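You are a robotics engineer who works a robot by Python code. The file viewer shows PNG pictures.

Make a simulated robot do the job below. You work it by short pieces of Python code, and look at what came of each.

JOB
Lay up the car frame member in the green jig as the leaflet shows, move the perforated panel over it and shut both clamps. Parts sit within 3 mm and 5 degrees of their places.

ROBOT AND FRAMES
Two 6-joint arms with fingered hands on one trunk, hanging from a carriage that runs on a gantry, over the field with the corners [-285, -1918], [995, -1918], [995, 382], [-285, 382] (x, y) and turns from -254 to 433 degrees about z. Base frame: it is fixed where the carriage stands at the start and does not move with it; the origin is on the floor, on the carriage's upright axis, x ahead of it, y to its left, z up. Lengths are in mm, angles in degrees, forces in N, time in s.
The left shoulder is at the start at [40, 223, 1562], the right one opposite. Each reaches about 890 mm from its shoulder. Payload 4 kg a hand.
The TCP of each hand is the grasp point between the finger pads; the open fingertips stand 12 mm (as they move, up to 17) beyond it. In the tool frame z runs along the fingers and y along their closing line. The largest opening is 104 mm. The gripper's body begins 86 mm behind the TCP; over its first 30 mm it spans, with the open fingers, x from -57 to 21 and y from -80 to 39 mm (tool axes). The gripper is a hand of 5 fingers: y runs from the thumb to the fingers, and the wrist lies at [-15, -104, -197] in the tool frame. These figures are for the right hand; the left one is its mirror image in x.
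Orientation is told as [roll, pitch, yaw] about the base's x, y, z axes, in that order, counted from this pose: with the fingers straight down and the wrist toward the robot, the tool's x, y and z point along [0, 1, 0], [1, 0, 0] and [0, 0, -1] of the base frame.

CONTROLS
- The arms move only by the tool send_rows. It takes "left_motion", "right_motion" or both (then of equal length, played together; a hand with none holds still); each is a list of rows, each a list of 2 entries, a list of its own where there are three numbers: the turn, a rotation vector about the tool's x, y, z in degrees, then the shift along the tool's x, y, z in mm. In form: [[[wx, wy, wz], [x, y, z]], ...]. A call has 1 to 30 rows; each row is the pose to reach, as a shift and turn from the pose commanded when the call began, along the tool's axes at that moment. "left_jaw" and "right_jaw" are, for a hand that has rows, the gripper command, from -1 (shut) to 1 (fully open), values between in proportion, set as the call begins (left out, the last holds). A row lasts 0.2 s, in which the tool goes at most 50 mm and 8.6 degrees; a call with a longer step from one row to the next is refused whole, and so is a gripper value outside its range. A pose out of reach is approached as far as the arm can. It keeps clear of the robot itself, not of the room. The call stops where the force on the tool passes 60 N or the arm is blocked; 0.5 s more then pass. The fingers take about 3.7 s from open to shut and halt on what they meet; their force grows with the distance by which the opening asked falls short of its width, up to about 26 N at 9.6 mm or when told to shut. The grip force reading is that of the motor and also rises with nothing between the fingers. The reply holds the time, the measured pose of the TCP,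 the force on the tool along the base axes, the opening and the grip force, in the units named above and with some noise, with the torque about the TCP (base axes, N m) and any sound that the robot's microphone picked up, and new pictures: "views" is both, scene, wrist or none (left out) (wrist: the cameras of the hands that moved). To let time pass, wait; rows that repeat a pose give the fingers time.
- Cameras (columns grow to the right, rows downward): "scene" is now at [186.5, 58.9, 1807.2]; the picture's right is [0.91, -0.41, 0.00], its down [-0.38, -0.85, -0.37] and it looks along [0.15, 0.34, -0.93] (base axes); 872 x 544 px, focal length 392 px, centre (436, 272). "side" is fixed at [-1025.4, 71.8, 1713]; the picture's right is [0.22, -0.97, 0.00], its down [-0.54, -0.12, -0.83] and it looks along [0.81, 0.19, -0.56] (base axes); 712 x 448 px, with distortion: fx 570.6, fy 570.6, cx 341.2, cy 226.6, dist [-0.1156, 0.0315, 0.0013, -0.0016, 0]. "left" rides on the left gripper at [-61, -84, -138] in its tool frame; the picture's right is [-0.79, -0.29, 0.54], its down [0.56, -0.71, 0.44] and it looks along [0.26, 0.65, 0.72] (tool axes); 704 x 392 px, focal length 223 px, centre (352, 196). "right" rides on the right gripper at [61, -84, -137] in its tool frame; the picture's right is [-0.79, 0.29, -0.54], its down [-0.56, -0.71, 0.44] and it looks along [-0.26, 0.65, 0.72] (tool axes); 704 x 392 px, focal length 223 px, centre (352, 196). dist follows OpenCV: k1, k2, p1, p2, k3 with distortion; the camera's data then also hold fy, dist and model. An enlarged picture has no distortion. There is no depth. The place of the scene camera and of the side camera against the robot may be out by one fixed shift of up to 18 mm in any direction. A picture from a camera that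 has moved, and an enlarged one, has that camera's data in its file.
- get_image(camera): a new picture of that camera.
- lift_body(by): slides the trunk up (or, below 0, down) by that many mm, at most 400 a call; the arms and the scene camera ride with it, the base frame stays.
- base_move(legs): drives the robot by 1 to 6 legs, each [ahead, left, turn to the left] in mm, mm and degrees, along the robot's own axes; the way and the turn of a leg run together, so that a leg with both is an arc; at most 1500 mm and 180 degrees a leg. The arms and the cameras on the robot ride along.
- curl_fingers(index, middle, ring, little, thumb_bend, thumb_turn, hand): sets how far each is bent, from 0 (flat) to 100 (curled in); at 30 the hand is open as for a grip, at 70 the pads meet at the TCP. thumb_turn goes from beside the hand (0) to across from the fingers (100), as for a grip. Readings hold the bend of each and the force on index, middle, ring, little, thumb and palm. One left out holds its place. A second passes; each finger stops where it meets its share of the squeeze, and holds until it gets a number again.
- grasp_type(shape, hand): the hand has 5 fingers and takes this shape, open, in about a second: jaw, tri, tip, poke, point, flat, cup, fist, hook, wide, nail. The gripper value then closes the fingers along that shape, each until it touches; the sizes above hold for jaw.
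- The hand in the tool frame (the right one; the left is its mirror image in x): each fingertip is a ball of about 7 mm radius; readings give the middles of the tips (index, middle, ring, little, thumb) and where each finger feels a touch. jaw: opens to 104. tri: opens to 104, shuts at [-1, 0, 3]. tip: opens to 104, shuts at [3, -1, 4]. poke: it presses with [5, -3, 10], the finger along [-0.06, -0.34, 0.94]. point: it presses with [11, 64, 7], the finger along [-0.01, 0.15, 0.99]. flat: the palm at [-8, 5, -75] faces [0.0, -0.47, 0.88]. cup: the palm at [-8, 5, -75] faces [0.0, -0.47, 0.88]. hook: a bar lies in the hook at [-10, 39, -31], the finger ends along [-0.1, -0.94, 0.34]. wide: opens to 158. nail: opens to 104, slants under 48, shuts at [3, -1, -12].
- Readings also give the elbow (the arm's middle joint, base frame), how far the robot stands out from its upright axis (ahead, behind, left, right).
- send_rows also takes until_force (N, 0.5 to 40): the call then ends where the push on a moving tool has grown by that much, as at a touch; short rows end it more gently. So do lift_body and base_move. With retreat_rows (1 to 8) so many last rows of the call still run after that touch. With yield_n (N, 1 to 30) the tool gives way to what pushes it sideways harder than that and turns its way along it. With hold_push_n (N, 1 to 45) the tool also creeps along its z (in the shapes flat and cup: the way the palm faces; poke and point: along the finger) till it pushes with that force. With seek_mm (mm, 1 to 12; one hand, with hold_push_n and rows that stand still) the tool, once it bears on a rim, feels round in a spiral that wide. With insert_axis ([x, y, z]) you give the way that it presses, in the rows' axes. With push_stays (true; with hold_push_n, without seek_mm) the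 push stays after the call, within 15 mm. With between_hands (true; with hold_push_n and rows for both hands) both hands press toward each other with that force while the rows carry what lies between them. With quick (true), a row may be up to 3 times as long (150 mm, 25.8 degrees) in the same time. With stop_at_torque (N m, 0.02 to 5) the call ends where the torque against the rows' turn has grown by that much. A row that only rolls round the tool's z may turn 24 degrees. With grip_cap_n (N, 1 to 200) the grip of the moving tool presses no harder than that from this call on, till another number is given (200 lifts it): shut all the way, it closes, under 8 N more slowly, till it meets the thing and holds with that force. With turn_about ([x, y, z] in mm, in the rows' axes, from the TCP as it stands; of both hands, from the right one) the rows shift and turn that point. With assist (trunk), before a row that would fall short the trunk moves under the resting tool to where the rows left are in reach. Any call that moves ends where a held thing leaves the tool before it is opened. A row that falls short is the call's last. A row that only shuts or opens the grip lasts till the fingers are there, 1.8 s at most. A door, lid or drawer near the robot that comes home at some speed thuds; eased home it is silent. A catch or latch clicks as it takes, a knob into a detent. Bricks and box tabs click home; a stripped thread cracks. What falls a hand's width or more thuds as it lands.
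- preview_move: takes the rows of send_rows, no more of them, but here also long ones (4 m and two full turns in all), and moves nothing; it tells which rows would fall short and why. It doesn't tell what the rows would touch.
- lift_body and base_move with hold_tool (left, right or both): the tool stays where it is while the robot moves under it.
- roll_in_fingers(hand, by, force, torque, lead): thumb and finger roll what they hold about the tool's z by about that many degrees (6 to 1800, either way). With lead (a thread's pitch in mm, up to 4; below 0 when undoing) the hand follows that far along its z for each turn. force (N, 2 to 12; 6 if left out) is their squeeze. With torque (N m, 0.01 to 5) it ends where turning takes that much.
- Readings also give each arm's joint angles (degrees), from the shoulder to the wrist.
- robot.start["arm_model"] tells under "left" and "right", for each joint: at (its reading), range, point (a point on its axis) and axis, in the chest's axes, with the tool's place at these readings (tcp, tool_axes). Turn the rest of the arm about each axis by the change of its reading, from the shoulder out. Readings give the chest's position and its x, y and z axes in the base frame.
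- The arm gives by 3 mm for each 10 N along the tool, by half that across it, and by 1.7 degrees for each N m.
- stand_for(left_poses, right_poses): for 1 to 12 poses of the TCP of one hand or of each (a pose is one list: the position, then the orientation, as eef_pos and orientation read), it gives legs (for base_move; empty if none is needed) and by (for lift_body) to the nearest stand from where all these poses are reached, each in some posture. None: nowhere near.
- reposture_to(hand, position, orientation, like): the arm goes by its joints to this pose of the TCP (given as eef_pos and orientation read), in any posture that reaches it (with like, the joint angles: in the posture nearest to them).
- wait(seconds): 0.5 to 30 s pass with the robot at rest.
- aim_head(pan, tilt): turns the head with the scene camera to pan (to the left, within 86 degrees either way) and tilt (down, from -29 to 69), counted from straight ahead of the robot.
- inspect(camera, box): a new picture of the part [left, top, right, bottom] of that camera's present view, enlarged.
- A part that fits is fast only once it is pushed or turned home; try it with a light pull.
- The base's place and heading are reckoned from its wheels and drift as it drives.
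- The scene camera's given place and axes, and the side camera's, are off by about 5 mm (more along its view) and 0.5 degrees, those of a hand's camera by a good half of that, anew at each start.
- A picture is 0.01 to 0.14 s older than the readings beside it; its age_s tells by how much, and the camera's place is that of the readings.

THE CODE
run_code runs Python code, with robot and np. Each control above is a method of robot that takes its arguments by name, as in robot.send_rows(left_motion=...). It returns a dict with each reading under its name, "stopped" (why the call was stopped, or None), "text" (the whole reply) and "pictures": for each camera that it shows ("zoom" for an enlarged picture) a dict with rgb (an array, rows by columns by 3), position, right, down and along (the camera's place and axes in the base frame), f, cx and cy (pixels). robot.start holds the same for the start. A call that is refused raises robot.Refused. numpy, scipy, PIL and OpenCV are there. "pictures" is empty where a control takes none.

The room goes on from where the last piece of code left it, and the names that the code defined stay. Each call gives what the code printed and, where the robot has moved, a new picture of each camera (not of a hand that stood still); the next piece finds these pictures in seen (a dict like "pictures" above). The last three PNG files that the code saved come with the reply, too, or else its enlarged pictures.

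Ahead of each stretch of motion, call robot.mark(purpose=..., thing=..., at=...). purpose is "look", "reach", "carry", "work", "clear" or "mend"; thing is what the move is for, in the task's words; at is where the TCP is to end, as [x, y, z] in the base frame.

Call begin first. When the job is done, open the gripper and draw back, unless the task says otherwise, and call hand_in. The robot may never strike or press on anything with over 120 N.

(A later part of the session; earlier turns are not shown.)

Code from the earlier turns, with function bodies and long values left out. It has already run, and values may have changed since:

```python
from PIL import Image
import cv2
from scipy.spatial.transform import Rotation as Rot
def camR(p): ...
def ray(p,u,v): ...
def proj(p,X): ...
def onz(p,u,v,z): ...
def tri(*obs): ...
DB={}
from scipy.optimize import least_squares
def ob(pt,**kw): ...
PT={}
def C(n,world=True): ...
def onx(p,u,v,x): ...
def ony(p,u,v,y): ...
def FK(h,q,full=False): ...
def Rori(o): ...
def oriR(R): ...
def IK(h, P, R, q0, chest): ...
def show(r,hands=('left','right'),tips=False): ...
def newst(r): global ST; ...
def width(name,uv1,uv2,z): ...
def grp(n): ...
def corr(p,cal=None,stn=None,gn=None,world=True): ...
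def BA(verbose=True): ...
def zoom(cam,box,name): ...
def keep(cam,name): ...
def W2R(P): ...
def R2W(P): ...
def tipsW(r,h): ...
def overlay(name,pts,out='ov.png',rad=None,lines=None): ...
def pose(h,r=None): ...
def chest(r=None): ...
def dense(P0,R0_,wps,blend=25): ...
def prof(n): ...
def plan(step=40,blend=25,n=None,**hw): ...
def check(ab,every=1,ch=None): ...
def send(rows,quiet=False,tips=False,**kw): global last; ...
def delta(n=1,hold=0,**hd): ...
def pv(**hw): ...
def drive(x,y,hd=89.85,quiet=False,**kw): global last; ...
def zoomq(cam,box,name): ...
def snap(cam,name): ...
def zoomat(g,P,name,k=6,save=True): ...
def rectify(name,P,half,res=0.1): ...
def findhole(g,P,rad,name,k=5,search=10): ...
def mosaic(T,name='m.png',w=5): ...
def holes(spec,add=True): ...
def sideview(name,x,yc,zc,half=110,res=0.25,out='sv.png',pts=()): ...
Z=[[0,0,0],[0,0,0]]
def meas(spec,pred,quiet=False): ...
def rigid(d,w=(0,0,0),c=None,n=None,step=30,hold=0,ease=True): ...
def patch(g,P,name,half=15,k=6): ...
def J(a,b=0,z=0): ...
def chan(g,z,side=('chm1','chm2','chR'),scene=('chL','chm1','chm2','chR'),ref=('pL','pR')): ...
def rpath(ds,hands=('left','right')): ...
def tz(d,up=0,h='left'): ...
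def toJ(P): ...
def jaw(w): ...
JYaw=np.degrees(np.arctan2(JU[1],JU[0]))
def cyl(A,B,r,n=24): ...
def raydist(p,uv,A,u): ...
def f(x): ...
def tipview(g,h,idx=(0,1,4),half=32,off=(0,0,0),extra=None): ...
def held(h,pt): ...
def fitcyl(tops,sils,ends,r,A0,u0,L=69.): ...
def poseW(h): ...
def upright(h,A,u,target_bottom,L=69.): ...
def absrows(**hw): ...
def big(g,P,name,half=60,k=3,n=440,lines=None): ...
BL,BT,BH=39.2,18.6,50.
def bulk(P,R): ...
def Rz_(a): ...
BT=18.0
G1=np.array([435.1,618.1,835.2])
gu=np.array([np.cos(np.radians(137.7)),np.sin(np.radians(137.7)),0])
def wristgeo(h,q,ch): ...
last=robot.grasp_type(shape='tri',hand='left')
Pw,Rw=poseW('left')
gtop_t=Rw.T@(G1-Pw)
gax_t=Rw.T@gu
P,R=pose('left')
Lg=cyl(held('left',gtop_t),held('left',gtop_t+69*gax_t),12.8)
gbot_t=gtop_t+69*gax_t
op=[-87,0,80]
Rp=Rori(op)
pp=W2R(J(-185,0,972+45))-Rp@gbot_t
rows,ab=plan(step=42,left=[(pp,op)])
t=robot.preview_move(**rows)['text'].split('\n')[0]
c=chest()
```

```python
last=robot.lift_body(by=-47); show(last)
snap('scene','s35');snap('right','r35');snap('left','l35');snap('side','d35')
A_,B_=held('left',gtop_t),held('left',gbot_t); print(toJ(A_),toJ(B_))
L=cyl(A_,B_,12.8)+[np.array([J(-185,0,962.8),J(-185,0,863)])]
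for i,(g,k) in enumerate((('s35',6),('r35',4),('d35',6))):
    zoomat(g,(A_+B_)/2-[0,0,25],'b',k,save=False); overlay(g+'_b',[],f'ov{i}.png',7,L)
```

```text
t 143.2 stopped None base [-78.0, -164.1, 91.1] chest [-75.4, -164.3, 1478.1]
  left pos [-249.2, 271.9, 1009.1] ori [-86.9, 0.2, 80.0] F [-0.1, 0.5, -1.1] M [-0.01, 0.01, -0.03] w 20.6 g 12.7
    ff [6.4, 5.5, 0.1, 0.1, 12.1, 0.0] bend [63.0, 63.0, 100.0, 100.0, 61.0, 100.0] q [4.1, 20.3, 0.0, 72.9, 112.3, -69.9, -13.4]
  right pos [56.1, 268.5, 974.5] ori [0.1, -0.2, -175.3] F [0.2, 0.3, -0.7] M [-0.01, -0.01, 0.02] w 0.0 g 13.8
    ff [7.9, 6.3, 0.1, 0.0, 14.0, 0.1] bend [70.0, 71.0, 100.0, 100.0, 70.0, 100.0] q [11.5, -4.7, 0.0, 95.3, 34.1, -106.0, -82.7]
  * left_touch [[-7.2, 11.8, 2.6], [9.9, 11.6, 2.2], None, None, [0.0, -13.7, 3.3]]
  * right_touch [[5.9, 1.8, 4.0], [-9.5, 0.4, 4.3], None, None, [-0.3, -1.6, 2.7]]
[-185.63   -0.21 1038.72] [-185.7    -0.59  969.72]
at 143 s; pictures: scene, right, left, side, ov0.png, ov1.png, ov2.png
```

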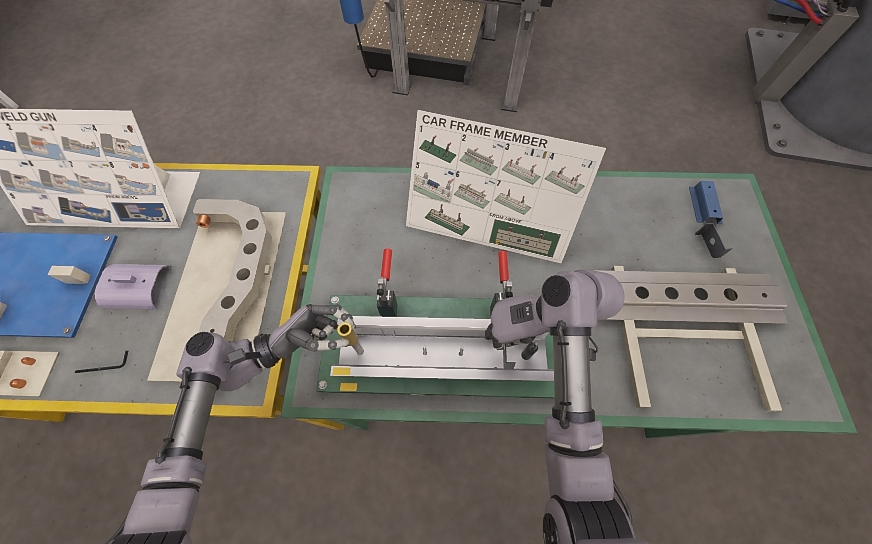

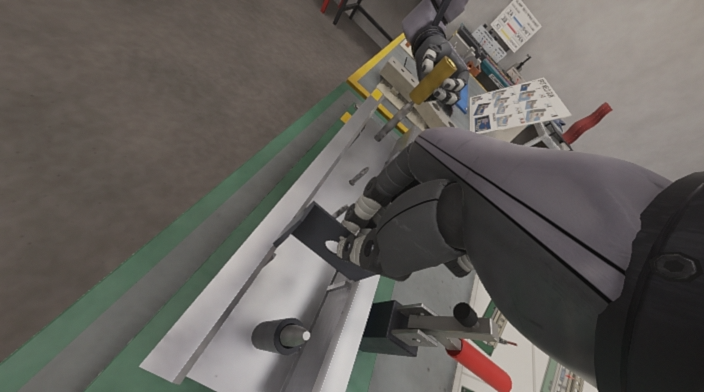

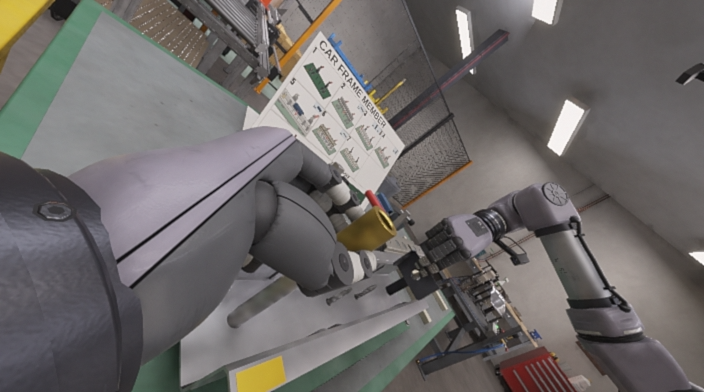

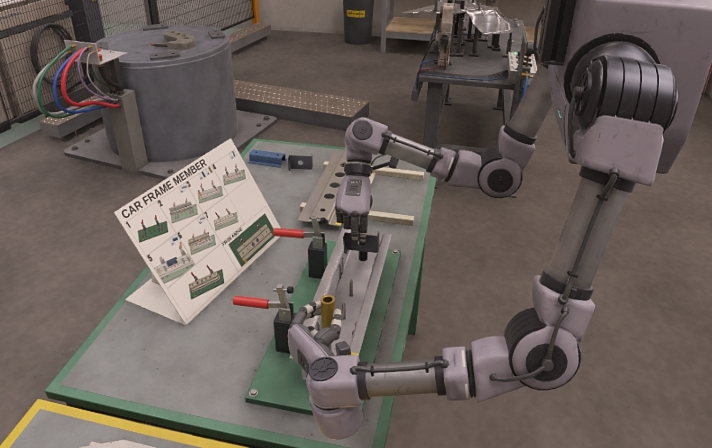

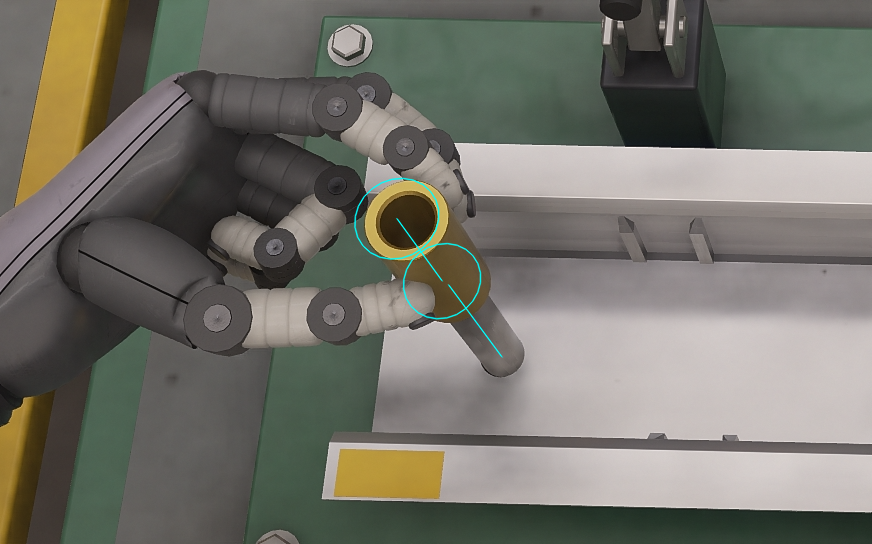

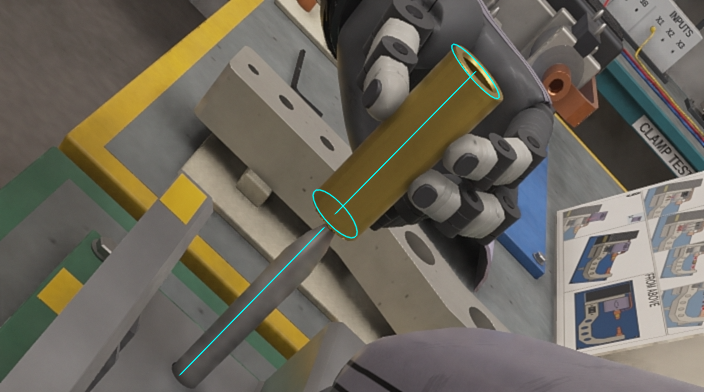

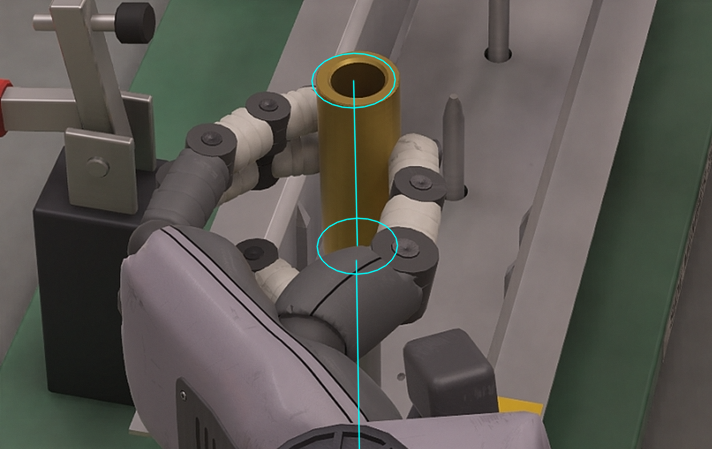

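```python
robot.mark(purpose='carry',thing='gold sleeve',at=[-251.5,273.4,938])
ds=[[-2.3,1.5,z] for z in [-1]+list(np.linspace(-5,-71,14))]
rows=rpath(ds,['left']); t=robot.preview_move(**rows)['text'].split('\n')[0]; print(t); assert t.startswith('every')
send(rows,until_force=4,tips=True)
snap('scene','s36');snap('right','r36');snap('left','l36');snap('side','d36')
A_,B_=held('left',gtop_t),held('left',gbot_t); print(toJ(A_),toJ(B_))
zoomat('r36',(A_+B_)/2,'b',4)
zoomat('s36',(A_+B_)/2,'b',6)
```

```text
every row is in reach
t 146.6 stopped None base [-77.9, -164.2, 91.1] chest [-75.2, -164.4, 1478.1]
  left pos [-253.1, 273.6, 937.7] ori [-87.0, 0.2, 80.0] F [1.7, -1.0, -1.8] M [-0.01, -0.01, 0.01] w 20.7 g 13.4
    ff [6.4, 5.3, 0.0, 0.1, 11.9, 0.0] bend [63.0, 63.0, 100.0, 100.0, 61.0, 100.0] q [18.3, 16.6, 0.0, 37.7, 112.1, -79.7, -33.7]
    tips [[-7.2, 17.2, 3.8], [9.5, 16.9, 3.7], [27.4, -3.9, -66.1], [43.0, -7.1, -71.2], [0.0, -19.2, 3.0]]
  * left_touch [[-6.6, 13.0, 3.2], [9.8, 12.5, 2.7], None, None, [-0.8, -13.5, 2.6]]
  * right_touch [[5.4, 1.5, 3.7], [-9.8, -0.4, 4.3], None, None, [-0.3, -1.3, 3.3]]
  * left joints allow a turn about the tool's z of [0.0, -120.0]
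[-189.59    1.5   967.32] [-189.53    1.1   898.32]
at 147 s; pictures: scene, left, side, r36_b.png, s36_b.png
```

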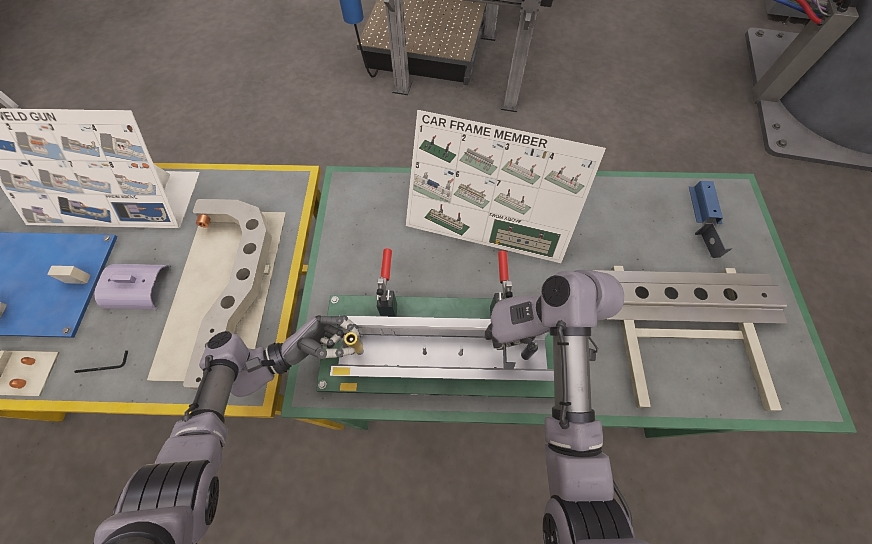

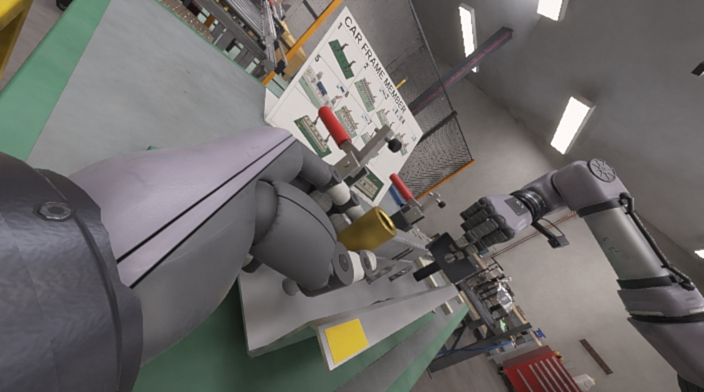

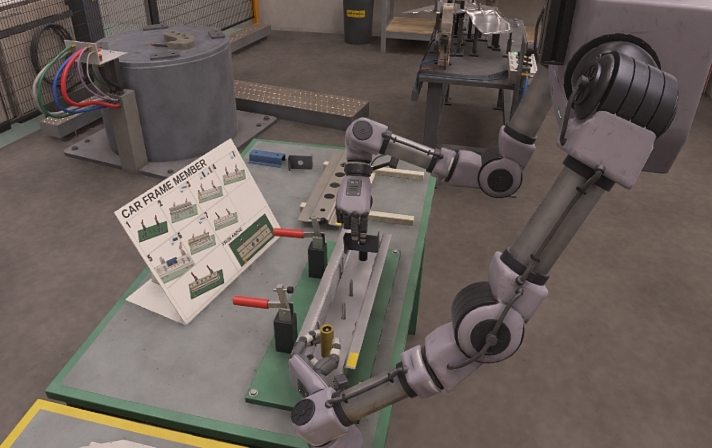

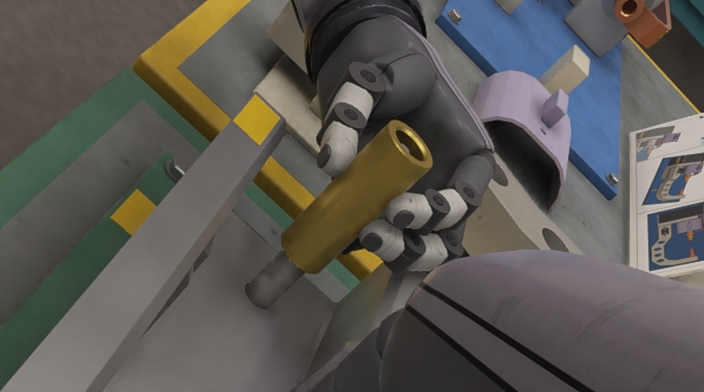

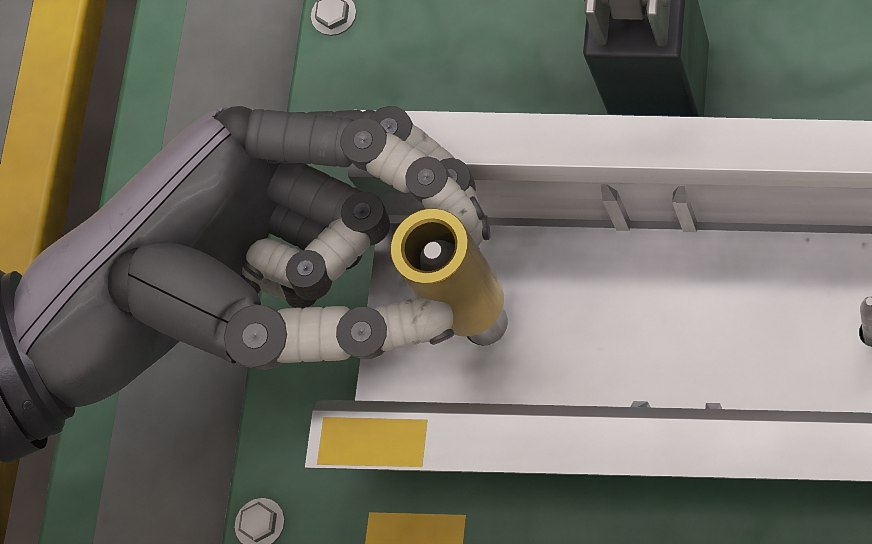

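```python
robot.mark(purpose='clear',thing='gold sleeve',at=[-275,270,988])
P,R=pose('left')
rows,ab=plan(step=44,blend=30,left=[(P+[-25,0,40],None),([-290,270,990],[-45,0,55]),([-275,270,988],[0,0,8])]); check(ab,4)
rows={k:[Z,Z]+v for k,v in rows.items()}
t=robot.preview_move(**rows)['text'].split('\n')[0]; print(t); assert t.startswith('every')
send(rows,left_jaw=jaw(36))
snap('scene','s37');snap('right','r37');snap('left','l37');snap('side','d37')
Pw,Rw=poseW('right')
AP=held('right',[1.5,0.5,-7]); AR=Rz_(90)
for i,(g,k) in enumerate((('s37',6),('d37',6),('l37',5))):
    zoomat(g,AP-[0,0,30],'A',k,save=False); overlay(g+'_A',[],f'ov{i}.png',7,bulk(AP,AR))
```

```text
left 0 [-262.  274.  952.] [ 15.  18.   0.  46. 113. -78. -29.] 0.0
left 4 [-284.  272.  983.] [ 10.  22.   0.  71.  96. -78. -20.] 0.0
left 8 [-289.  270.  990.] [ 11.  19.   0.  86.  72. -87. -23.] 0.0
left 12 [-282.  270.  989.] [ 12.  13.   0.  93.  59. -95. -45.] 0.0
left 16 [-276.  270.  988.] [  10.    5.    0.  100.   44. -101.  -69.] 0.0
left 17 [-275.  270.  988.] [   9.    4.    0.  100.   42. -101.  -72.] 0.0
every row is in reach
t 151.8 stopped None base [-78.0, -164.2, 91.1] chest [-75.4, -164.4, 1478.1]
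  left pos [-273.8, 270.2, 989.1] ori [0.3, -0.1, 8.1] F [-0.9, -1.0, -0.6] M [-0.03, 0.0, -0.02] w 36.8 g 0.0
    ff [0.0, 0.0, 0.1, 0.1, 0.1, 0.0] bend [56.0, 56.0, 95.0, 96.0, 55.0, 100.0] q [9.3, 4.3, 0.0, 100.9, 42.0, -101.2, -71.8]
  * right_touch [[5.8, 1.9, 4.2], [-9.8, 0.2, 3.8], None, None, [-0.1, -0.9, 2.1]]
  * left joints allow a turn about the tool's z of [20.0, -60.0]
at 152 s; pictures: scene, left, side, ov0.png, ov1.png, ov2.png
```

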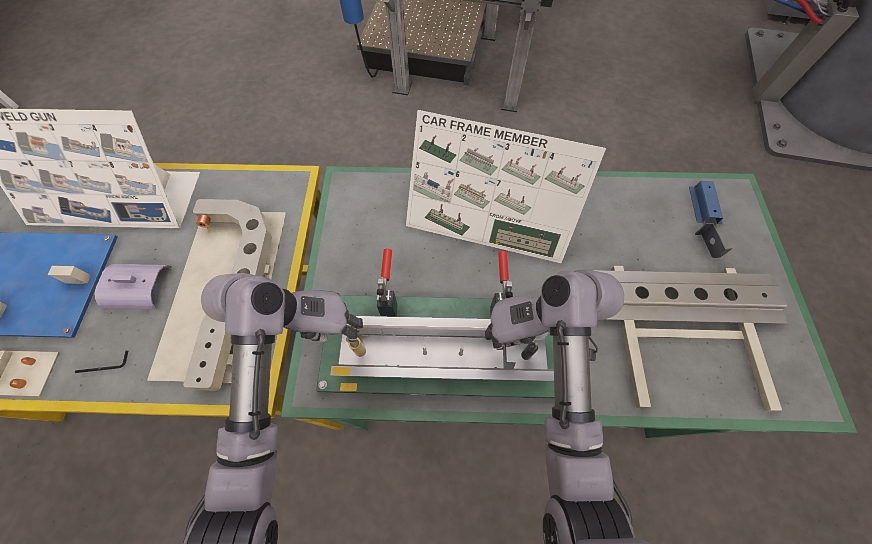

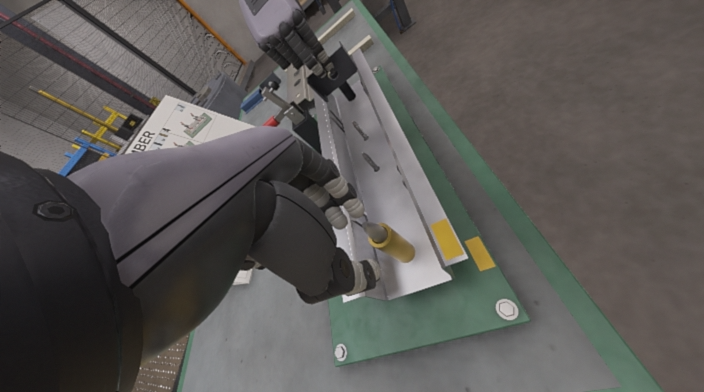

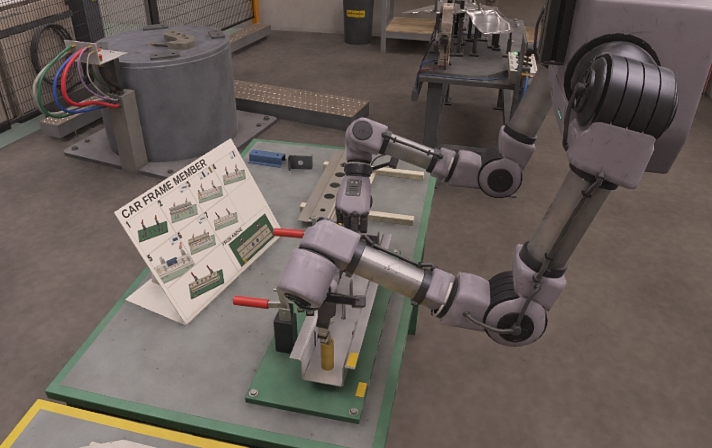

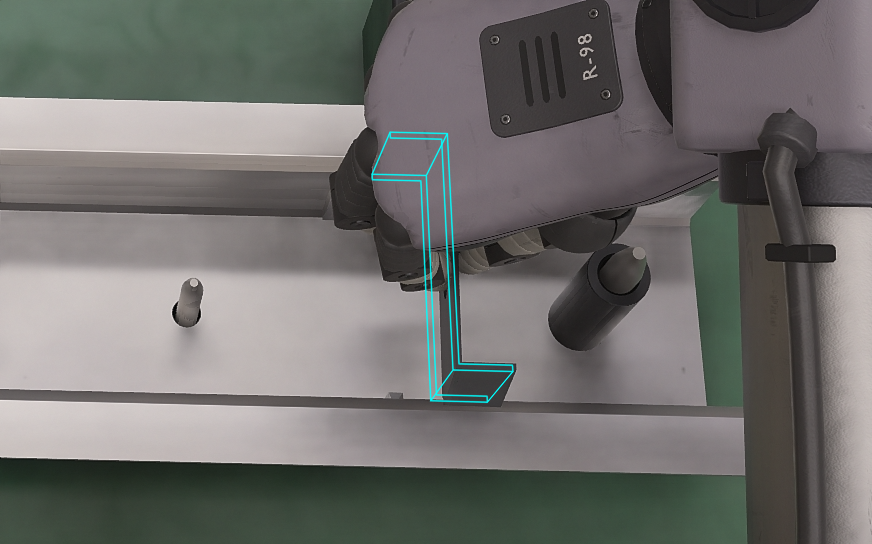

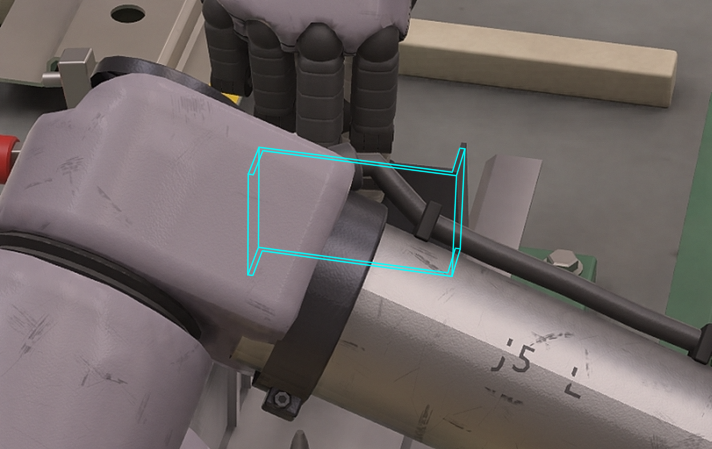

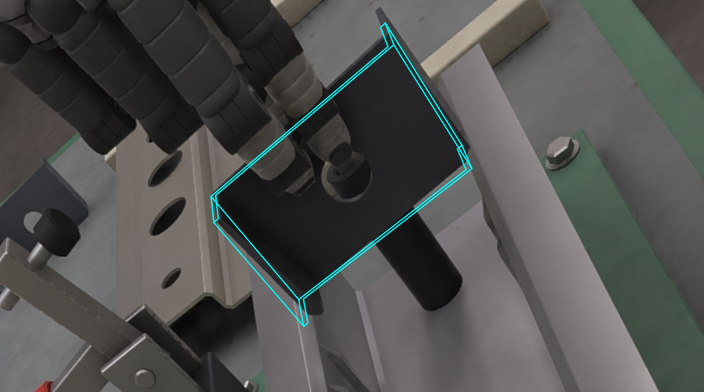

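```python
def crop(name,box,out,k=3,gam=0.6,lines=None):
    im=DB[name]['rgb']; l,t,r,b=box; im=cv2.resize(im[t:b,l:r],None,fx=k,fy=k,interpolation=cv2.INTER_CUBIC); im=(255*(im/255.)**gam).astype(np.uint8)
    p=dict(DB[name]); p.update(rgb=im,f=p['f']*k,cx=(p['cx']-l)*k,cy=(p['cy']-t)*k); DB[out]=p
    Image.fromarray(im).save(out+'.png')
    if lines is not None: overlay(out,[],out+'.png',lines=lines)
zoomat('r37',AP-[-5,10,40],'A',2.5,save=False)
crop('r37_A',[100,0,604,392],'r37_c',2); crop('s37_A',[300,200,680,440],'s37_c',3); crop('l37_A',[170,0,560,392],'l37_c',2)
```

```text
at 152 s; pictures: r37_c.png, s37_c.png, l37_c.png
```

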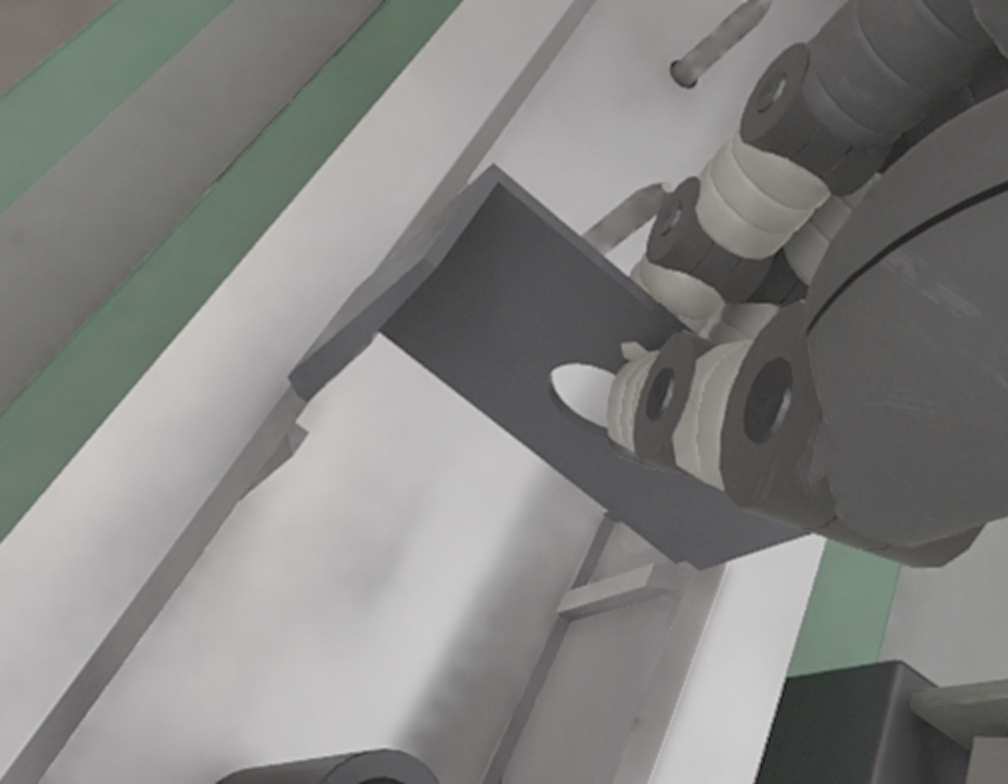

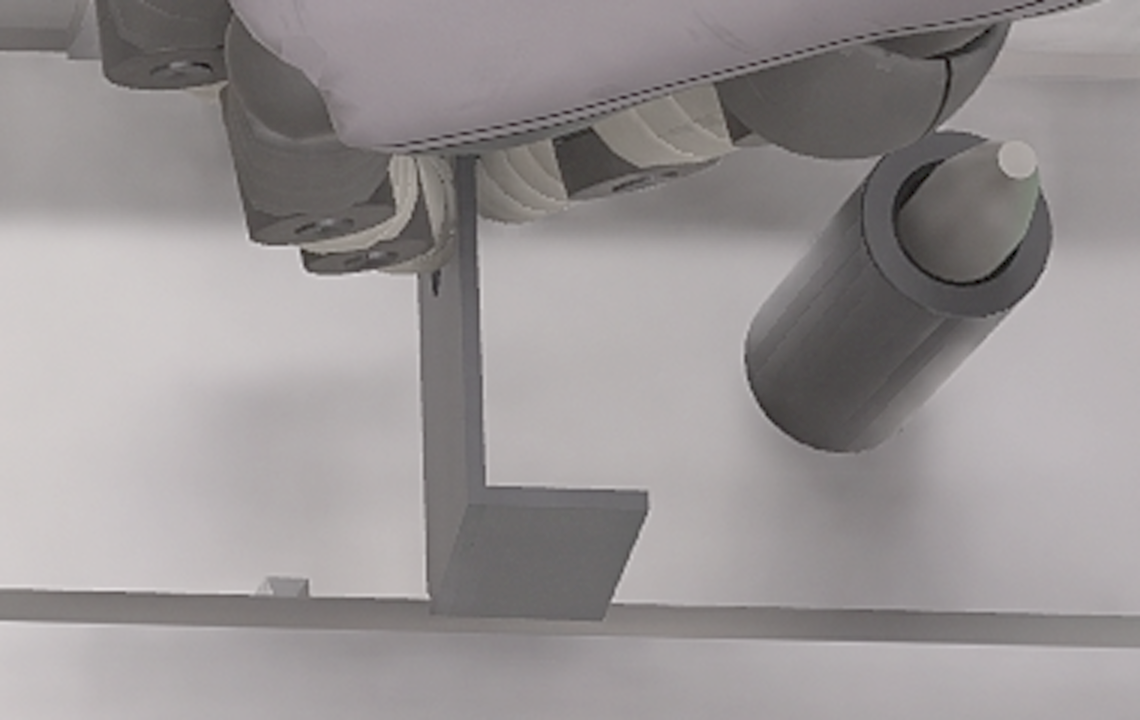

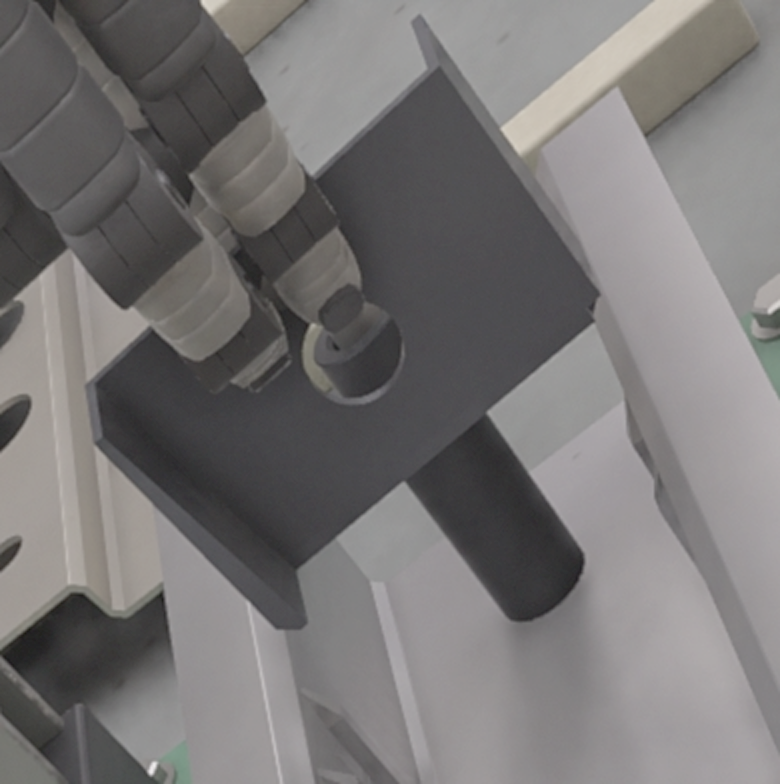

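```python
def tweak(p,k):
    R=camR(p); q=dict(p); R2=R@cv2.Rodrigues(np.radians(k[:3]))[0]; q.update(position=p['position']+k[3:],right=R2[:,0],down=R2[:,1],along=R2[:,2]); return q
def fitpart(P0,R0_,pts,refs,lines=(),extra=0,sig=0.25,verbose=True):
    gs=sorted({grp(o[0]) for o in list(pts)+list(refs)+list(lines)}); CC={o[0]:C(o[0]) for o in list(pts)+list(refs)+list(lines)}
    def un(x): return P0+x[:3],Rot.from_rotvec(np.radians(x[3:6])).as_matrix()@R0_,x[6:6+extra],{g:x[6+extra+6*i:12+extra+6*i] for i,g in enumerate(gs)}
    def e2(p,uv,X): return (proj(p,X)[0]-uv)*((X-p['position'])@p['along'])/p['f']
    def f(x,sh=False):
        P,R,ex,K=un(x); T={n:tweak(p,K[grp(n)]) for n,p in CC.items()}; r=[]
        for n,uv,m in pts: r.append(e2(T[n],uv,P+R@np.array(m(ex) if callable(m) else m,float)))
        for n,uv,X in refs: r.append(e2(T[n],uv,np.array(X,float)))
        for n,uv,m,dv in lines:
            o,d=ray(T[n],*uv); nn=np.cross(d,R@np.array(dv,float)); r.append(np.array([(o-P-R@np.array(m(ex) if callable(m) else m,float))@nn/np.linalg.norm(nn)]))
        if sh: print('res',[round(float(np.linalg.norm(a)),2) for a in r])
        r=[np.concatenate(r)/sig]
        for g in gs: r.append(K[g]/{'s':np.array([.02,.02,.02,.7,.7,.3]),'d':np.array([.003]*3+[.1]*3)}.get(g[0],np.array([.15]*3+[1.3]*3)))
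        r.append(ex/3); return np.concatenate(r)
    s=least_squares(f,np.zeros(6+extra+6*len(gs)),loss='soft_l1',f_scale=2); f(s.x,verbose); P,R,ex,K=un(s.x)
    sd=np.sqrt(np.diag(np.linalg.inv(s.jac.T@s.jac)))[:6]
    if verbose: print('J',toJ(P),'ex',ex,'sd',sd,K)
    return P,R,ex,K
mosaic([patch('r37',PT['pinR'],'pinR'),patch('l37',PT['pinL'],'pinL'),patch('l37',PT['pinm1'],'pinm1')],'m2.png',3)
H1=lambda e:-47-e[0]
mc=dict(a=(-BL,1,0),b=lambda e:(-BL,-BT-e[1],0),c=lambda e:(-BL,-BT-e[1],H1(e)),d=lambda e:(-BL,1,H1(e)),e=(BL,-1,0),f=lambda e:(BL,BT+e[1],0),g=lambda e:(BL,BT+e[1],H1(e)),h=lambda e:(BL,-1,H1(e)))
pts=[('r37_c',(493,165),'a'),('s37_c',(468,503),'a'),('l37_c',(440,66),'a'),('r37_c',(422,257),'b'),('s37_c',(648,508),'b'),('l37_c',(420,16),'b'),('r37_c',(289,377),'c'),('s37_c',(604,620),'c'),('s37_c',(432,614),'d'),('l37_c',(598,297),'d'),('l37_c',(86,387),'e'),('l37_c',(95,445),'f'),('l37_c',(280,629),'g'),('r37_c',(700,569),'h')]
pts=[(a,b,mc[k]) for a,b,k in pts]
refs=[('s37_c',(1017,159),J(185,0,962.8)),('s37_A',(193,283),J(40,0,908.7)),('r37_c',(684,73),J(-40,0,862.8)),('l37_c',(618,88),J(230,-64,917.5))]
AP2,AR2,ex,K=fitpart(AP,AR,pts,refs,[('s37_c',(476,160),(0,-1,0),(1,0,0)),('r37_c',(630,280),(0,1,0),(1,0,0))],extra=2)
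print(np.degrees(Rot.from_matrix(AR2@Rz_(90).T).as_rotvec()))
overlay('r37_c',[],'ov0.png',lines=bulk(AP2,AR2))
```

```text
res [0.21, 0.12, 0.36, 0.25, 0.14, 0.17, 0.06, 0.12, 0.08, 0.36, 0.17, 0.19, 0.47, 0.18, 0.31, 0.1, 0.14, 0.13, 0.1, 0.17]
J [121.17  -4.74 980.67] ex [-0.02 -0.17] sd [0.25 0.19 0.35 0.16 0.23 0.23] {'l37': array([-0.04,  0.04,  0.12,  0.1 ,  0.68, -1.11]), 'r37': array([-0.11, -0.17,  0.07, -0.92, -2.19, -0.99]), 's37': array([-0.01, -0.  ,  0.  , -0.22, -0.64, -0.08])}
[-2.68 -3.87 -1.1 ]
at 152 s; pictures: m2.png, ov0.png
```

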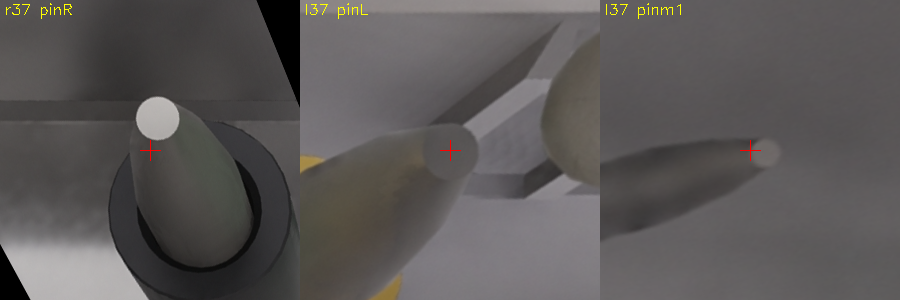

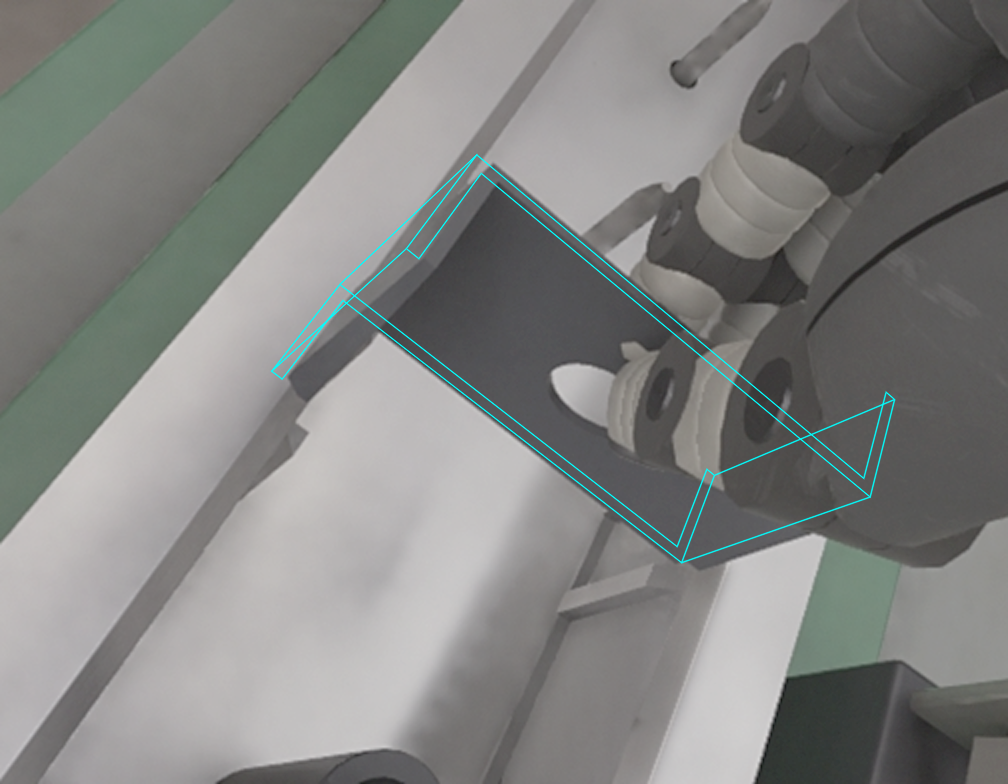

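```python
BT=17.85; BH=49; BTOP=np.array([[-BL,1,0],[BL-2,1,0],[BL-2,BT,0],[BL,BT,0],[BL,-1,0],[-BL+2,-1,0],[-BL+2,-BT,0],[-BL,-BT,0],[-BL,1,0]])
def retarget(h,P,R,Pt,Rt):
    Pw,Rw=poseW(h); D=Rt@R.T; return W2R(np.array(Pt)-D@(P-Pw)),D@pose(h)[1]
Pn,Rn=retarget('right',AP2,AR2,J(115.4,0,970),Rz_(90+JYaw)); print(Pn,oriR(Rn))
robot.mark(purpose='carry',thing='bulkhead',at=(Pn-[0,0,57]).tolist())
rows,ab=plan(n=4,right=[(Pn+[0,0,4],Rn),(Pn,Rn)]); t=robot.preview_move(**rows)['text'].split('\n')[0]; print(t, pv(right=[(Pn,Rn),(Pn-[0,0,58],Rn)])['text']); assert t.startswith('every')
send(rows)
snap('scene','s38');snap('right','r38');snap('left','l38')
AP=J(115.4,0,970); AR=Rz_(90+JYaw)
zoomat('s38',AP-[0,0,30],'A',6,save=False);zoomat('l38',AP-[0,0,30],'A',5,save=False);zoomat('r38',AP-[-5,10,40],'A',2.5,save=False)
crop('r38_A',[100,0,604,392],'r38_c',2); crop('s38_A',[150,200,680,440],'s38_c',2.5); crop('l38_A',[170,0,560,392],'l38_c',2)
```

```text
[ 49.87 273.51 963.83] [  -2.93   -3.81 -174.11]
every row is in reach every row is in reach
right fingertips at the last pose, as now bent (base frame): [[45.0, 268.0, 902.0], [45.0, 284.0, 903.0], [57.0, 299.0, 973.0], [58.0, 315.0, 978.0], [57.0, 275.0, 902.0]]
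t 153.0 stopped None base [-78.0, -164.2, 91.1] chest [-75.4, -164.4, 1478.1]
  right pos [51.4, 273.8, 963.4] ori [-2.7, -3.9, -174.1] F [0.3, 1.1, -0.4] M [0.0, 0.01, 0.0] w 0.0 g 14.0
    ff [7.8, 6.2, 0.1, 0.1, 14.1, 0.1] bend [70.0, 71.0, 100.0, 100.0, 70.0, 100.0] q [10.8, -2.9, 0.0, 93.7, 39.1, -101.9, -85.8]
  * right_touch [[5.3, 2.3, 4.5], [-10.8, -0.1, 3.5], None, None, [0.2, -0.6, 2.5]]
  * right joints allow a turn about the tool's z of [50.0, -20.0]
at 153 s; pictures: scene, right, side, r38_c.png, s38_c.png, l38_c.png
```

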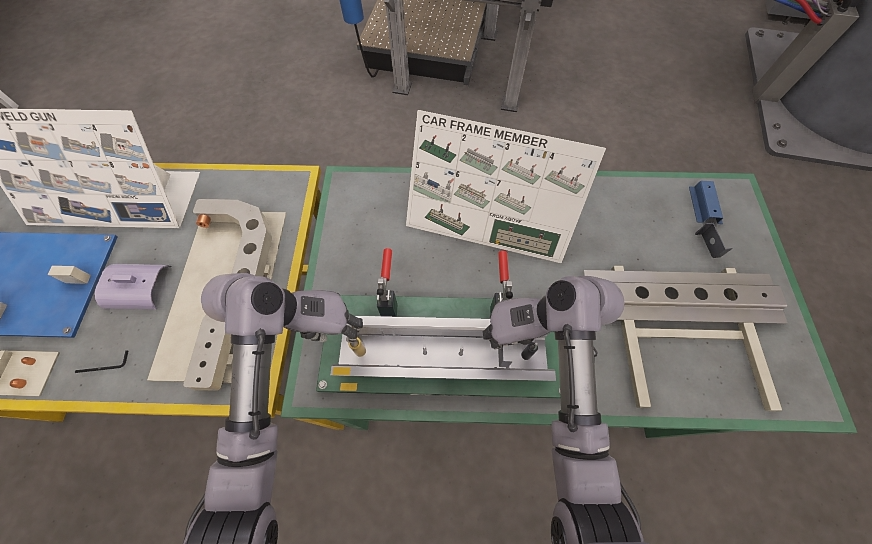

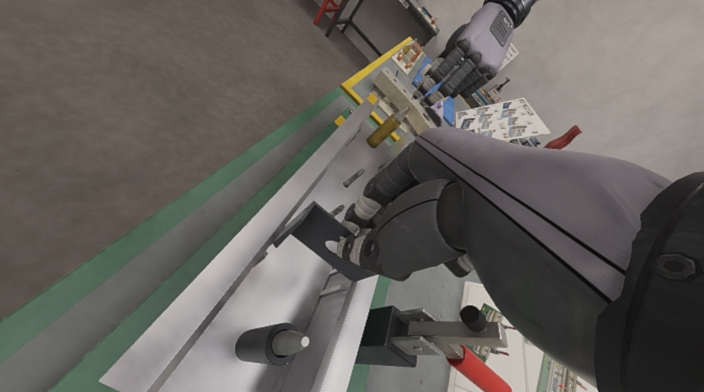

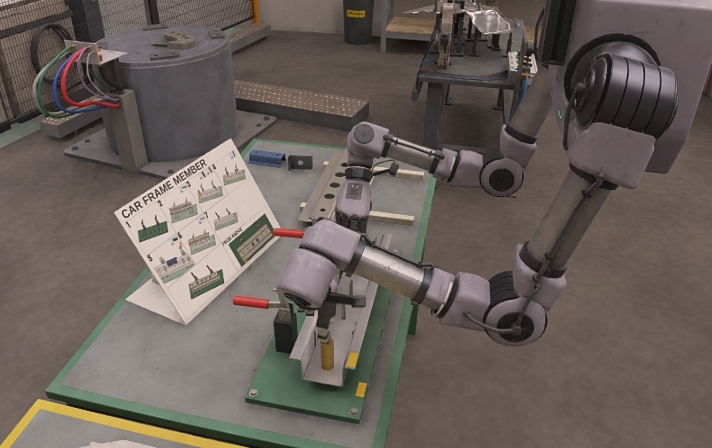

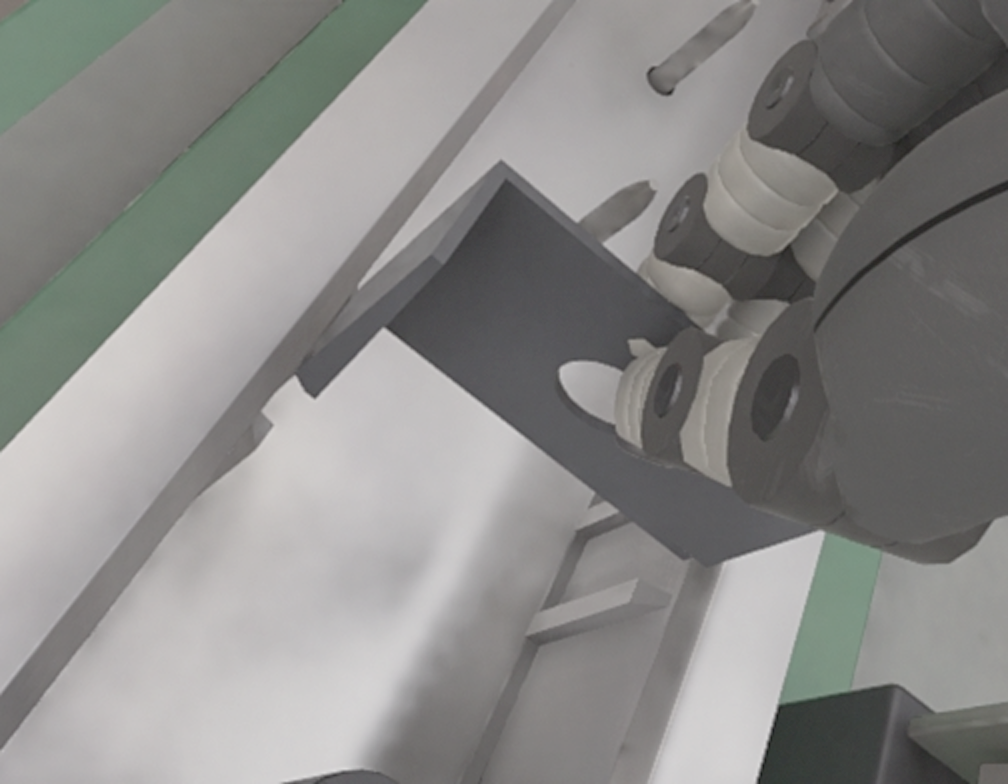

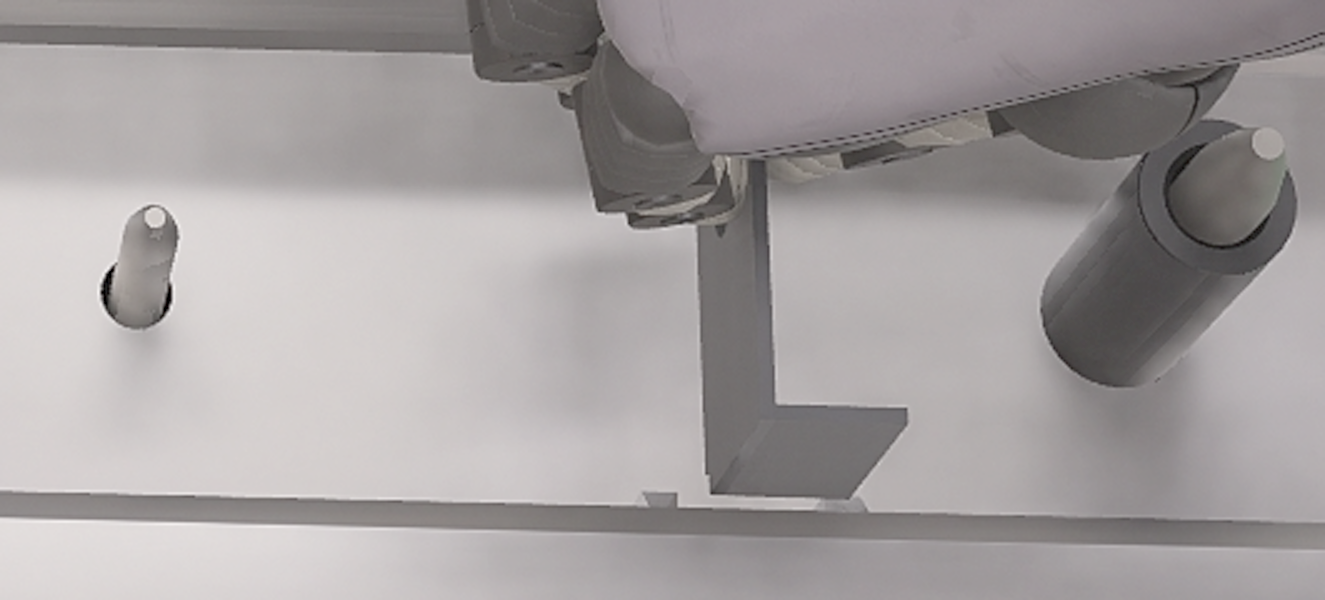

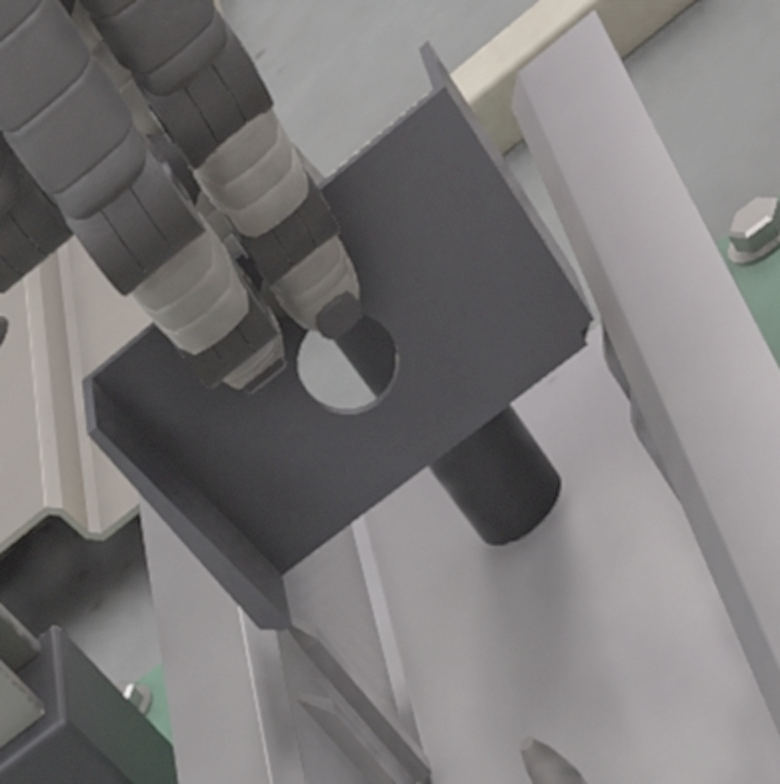

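```python
H1=-47
mc=dict(a=(-BL,1,0),b=(-BL,-BT,0),c=(-BL,-BT,H1),d=(-BL,1,H1),e=(BL,-1,0),f=(BL,BT,0),g=(BL,BT,H1),h=(BL,-1,H1))
pts=[('r38_c',(501,160),'a'),('s38_c',(761,419),'a'),('l38_c',(446,88),'a'),('r38_c',(430,253),'b'),('s38_c',(907,422),'b'),('l38_c',(428,41),'b'),('r38_c',(297,373),'c'),('s38_c',(849,498),'c'),('s38_c',(711,493),'d'),('l38_c',(591,321),'d'),('l38_c',(83,381),'e'),('l38_c',(88,434),'f'),('l38_c',(261,629),'g'),('r38_c',(709,566),'h')]
pts=[(a,b,mc[k]) for a,b,k in pts]
refs=[('s38_c',(1267,143),J(185,0,962.8)),('s38_c',(154.5,216.5),J(40,0,908.7)),('r38_c',(661,80),J(-40,0,862.8)),('l38_c',(594,10),J(230,-64,917.5))]
AP2,AR2,ex,K=fitpart(AP,AR,pts,refs,[('s38_c',(766,170),(0,-1,0),(1,0,0))])
w=np.degrees(Rot.from_matrix(AR2@AR.T).as_rotvec()); print(w)
assert np.abs(w).max()<1.5 and np.abs(toJ(AP2)[:2]-[115.4,0]).max()<2.5
Pn,Rn=retarget('right',AP2,AR2,J(115.4,0,968),AR)
rows=absrows(right=[(Pn-[0,0,z],Rn) for z in np.linspace(0,57.5,14)])
send(rows,until_force=5,tips=True); print('top z est',968-(Pn[2]-pose('right')[0][2]))
snap('scene','s39');snap('right','r39');snap('left','l39')
AP=J(115.4,0,912)
zoomat('s39',AP-[0,0,20],'A',6);zoomat('l39',AP-[0,0,20],'A',5);zoomat('r39',AP-[-5,10,30],'A',2.5)
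```

```text
res [0.23, 0.08, 0.24, 0.27, 0.12, 0.39, 0.18, 0.13, 0.08, 0.33, 0.12, 0.17, 0.2, 0.18, 0.08, 0.1, 0.11, 0.16, 0.06]
J [116.08  -0.71 969.61] ex [] sd [0.24 0.19 0.33 0.16 0.22 0.21] {'l38': array([-0.08,  0.06,  0.16,  0.13,  0.65, -1.04]), 'r38': array([-0.01, -0.02,  0.08, -1.18, -2.  ,  0.29]), 's38': array([-0.01, -0.01,  0.  , -0.38, -0.8 , -0.05])}
[ 0.07 -0.08 -0.06]
t 154.6 stopped stopped in row 5 (right hand): the force on the tool changed by as much as was asked; the commanded pose now lies on the row's line, as far along as the tool got base [-78.0, -164.1, 91.1] chest [-75.5, -164.5, 1478.0]
  right pos [50.4, 276.3, 952.3] ori [-2.8, -3.9, -174.1] F [0.3, -2.3, 0.2] M [0.01, -0.02, -0.01] w 0.0 g 14.4
    ff [8.3, 6.2, 0.0, 0.1, 14.6, 0.0] bend [70.0, 70.0, 100.0, 100.0, 70.0, 100.0] q [11.1, -3.0, 0.0, 91.4, 38.8, -100.4, -87.0]
    tips [[6.3, 5.9, 4.1], [-10.6, 5.1, 3.5], [-27.4, -3.6, -66.6], [-43.2, -6.5, -70.9], [-0.3, -6.0, 3.1]]
  * right_touch [[6.3, 2.3, 4.1], [-10.5, 0.3, 4.4], None, None, [0.1, -1.4, 2.7]]
  * right joints allow a turn about the tool's z of [50.0, -30.0]
  * stopped in row 5 (right hand) the force on the tool changed by as much as was asked; the commanded pose now lies on the row's line, as far along as the tool got
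top z est 958.5109978260105
at 155 s; pictures: scene, right, side, s39_A.png, l39_A.png, r39_A.png
```

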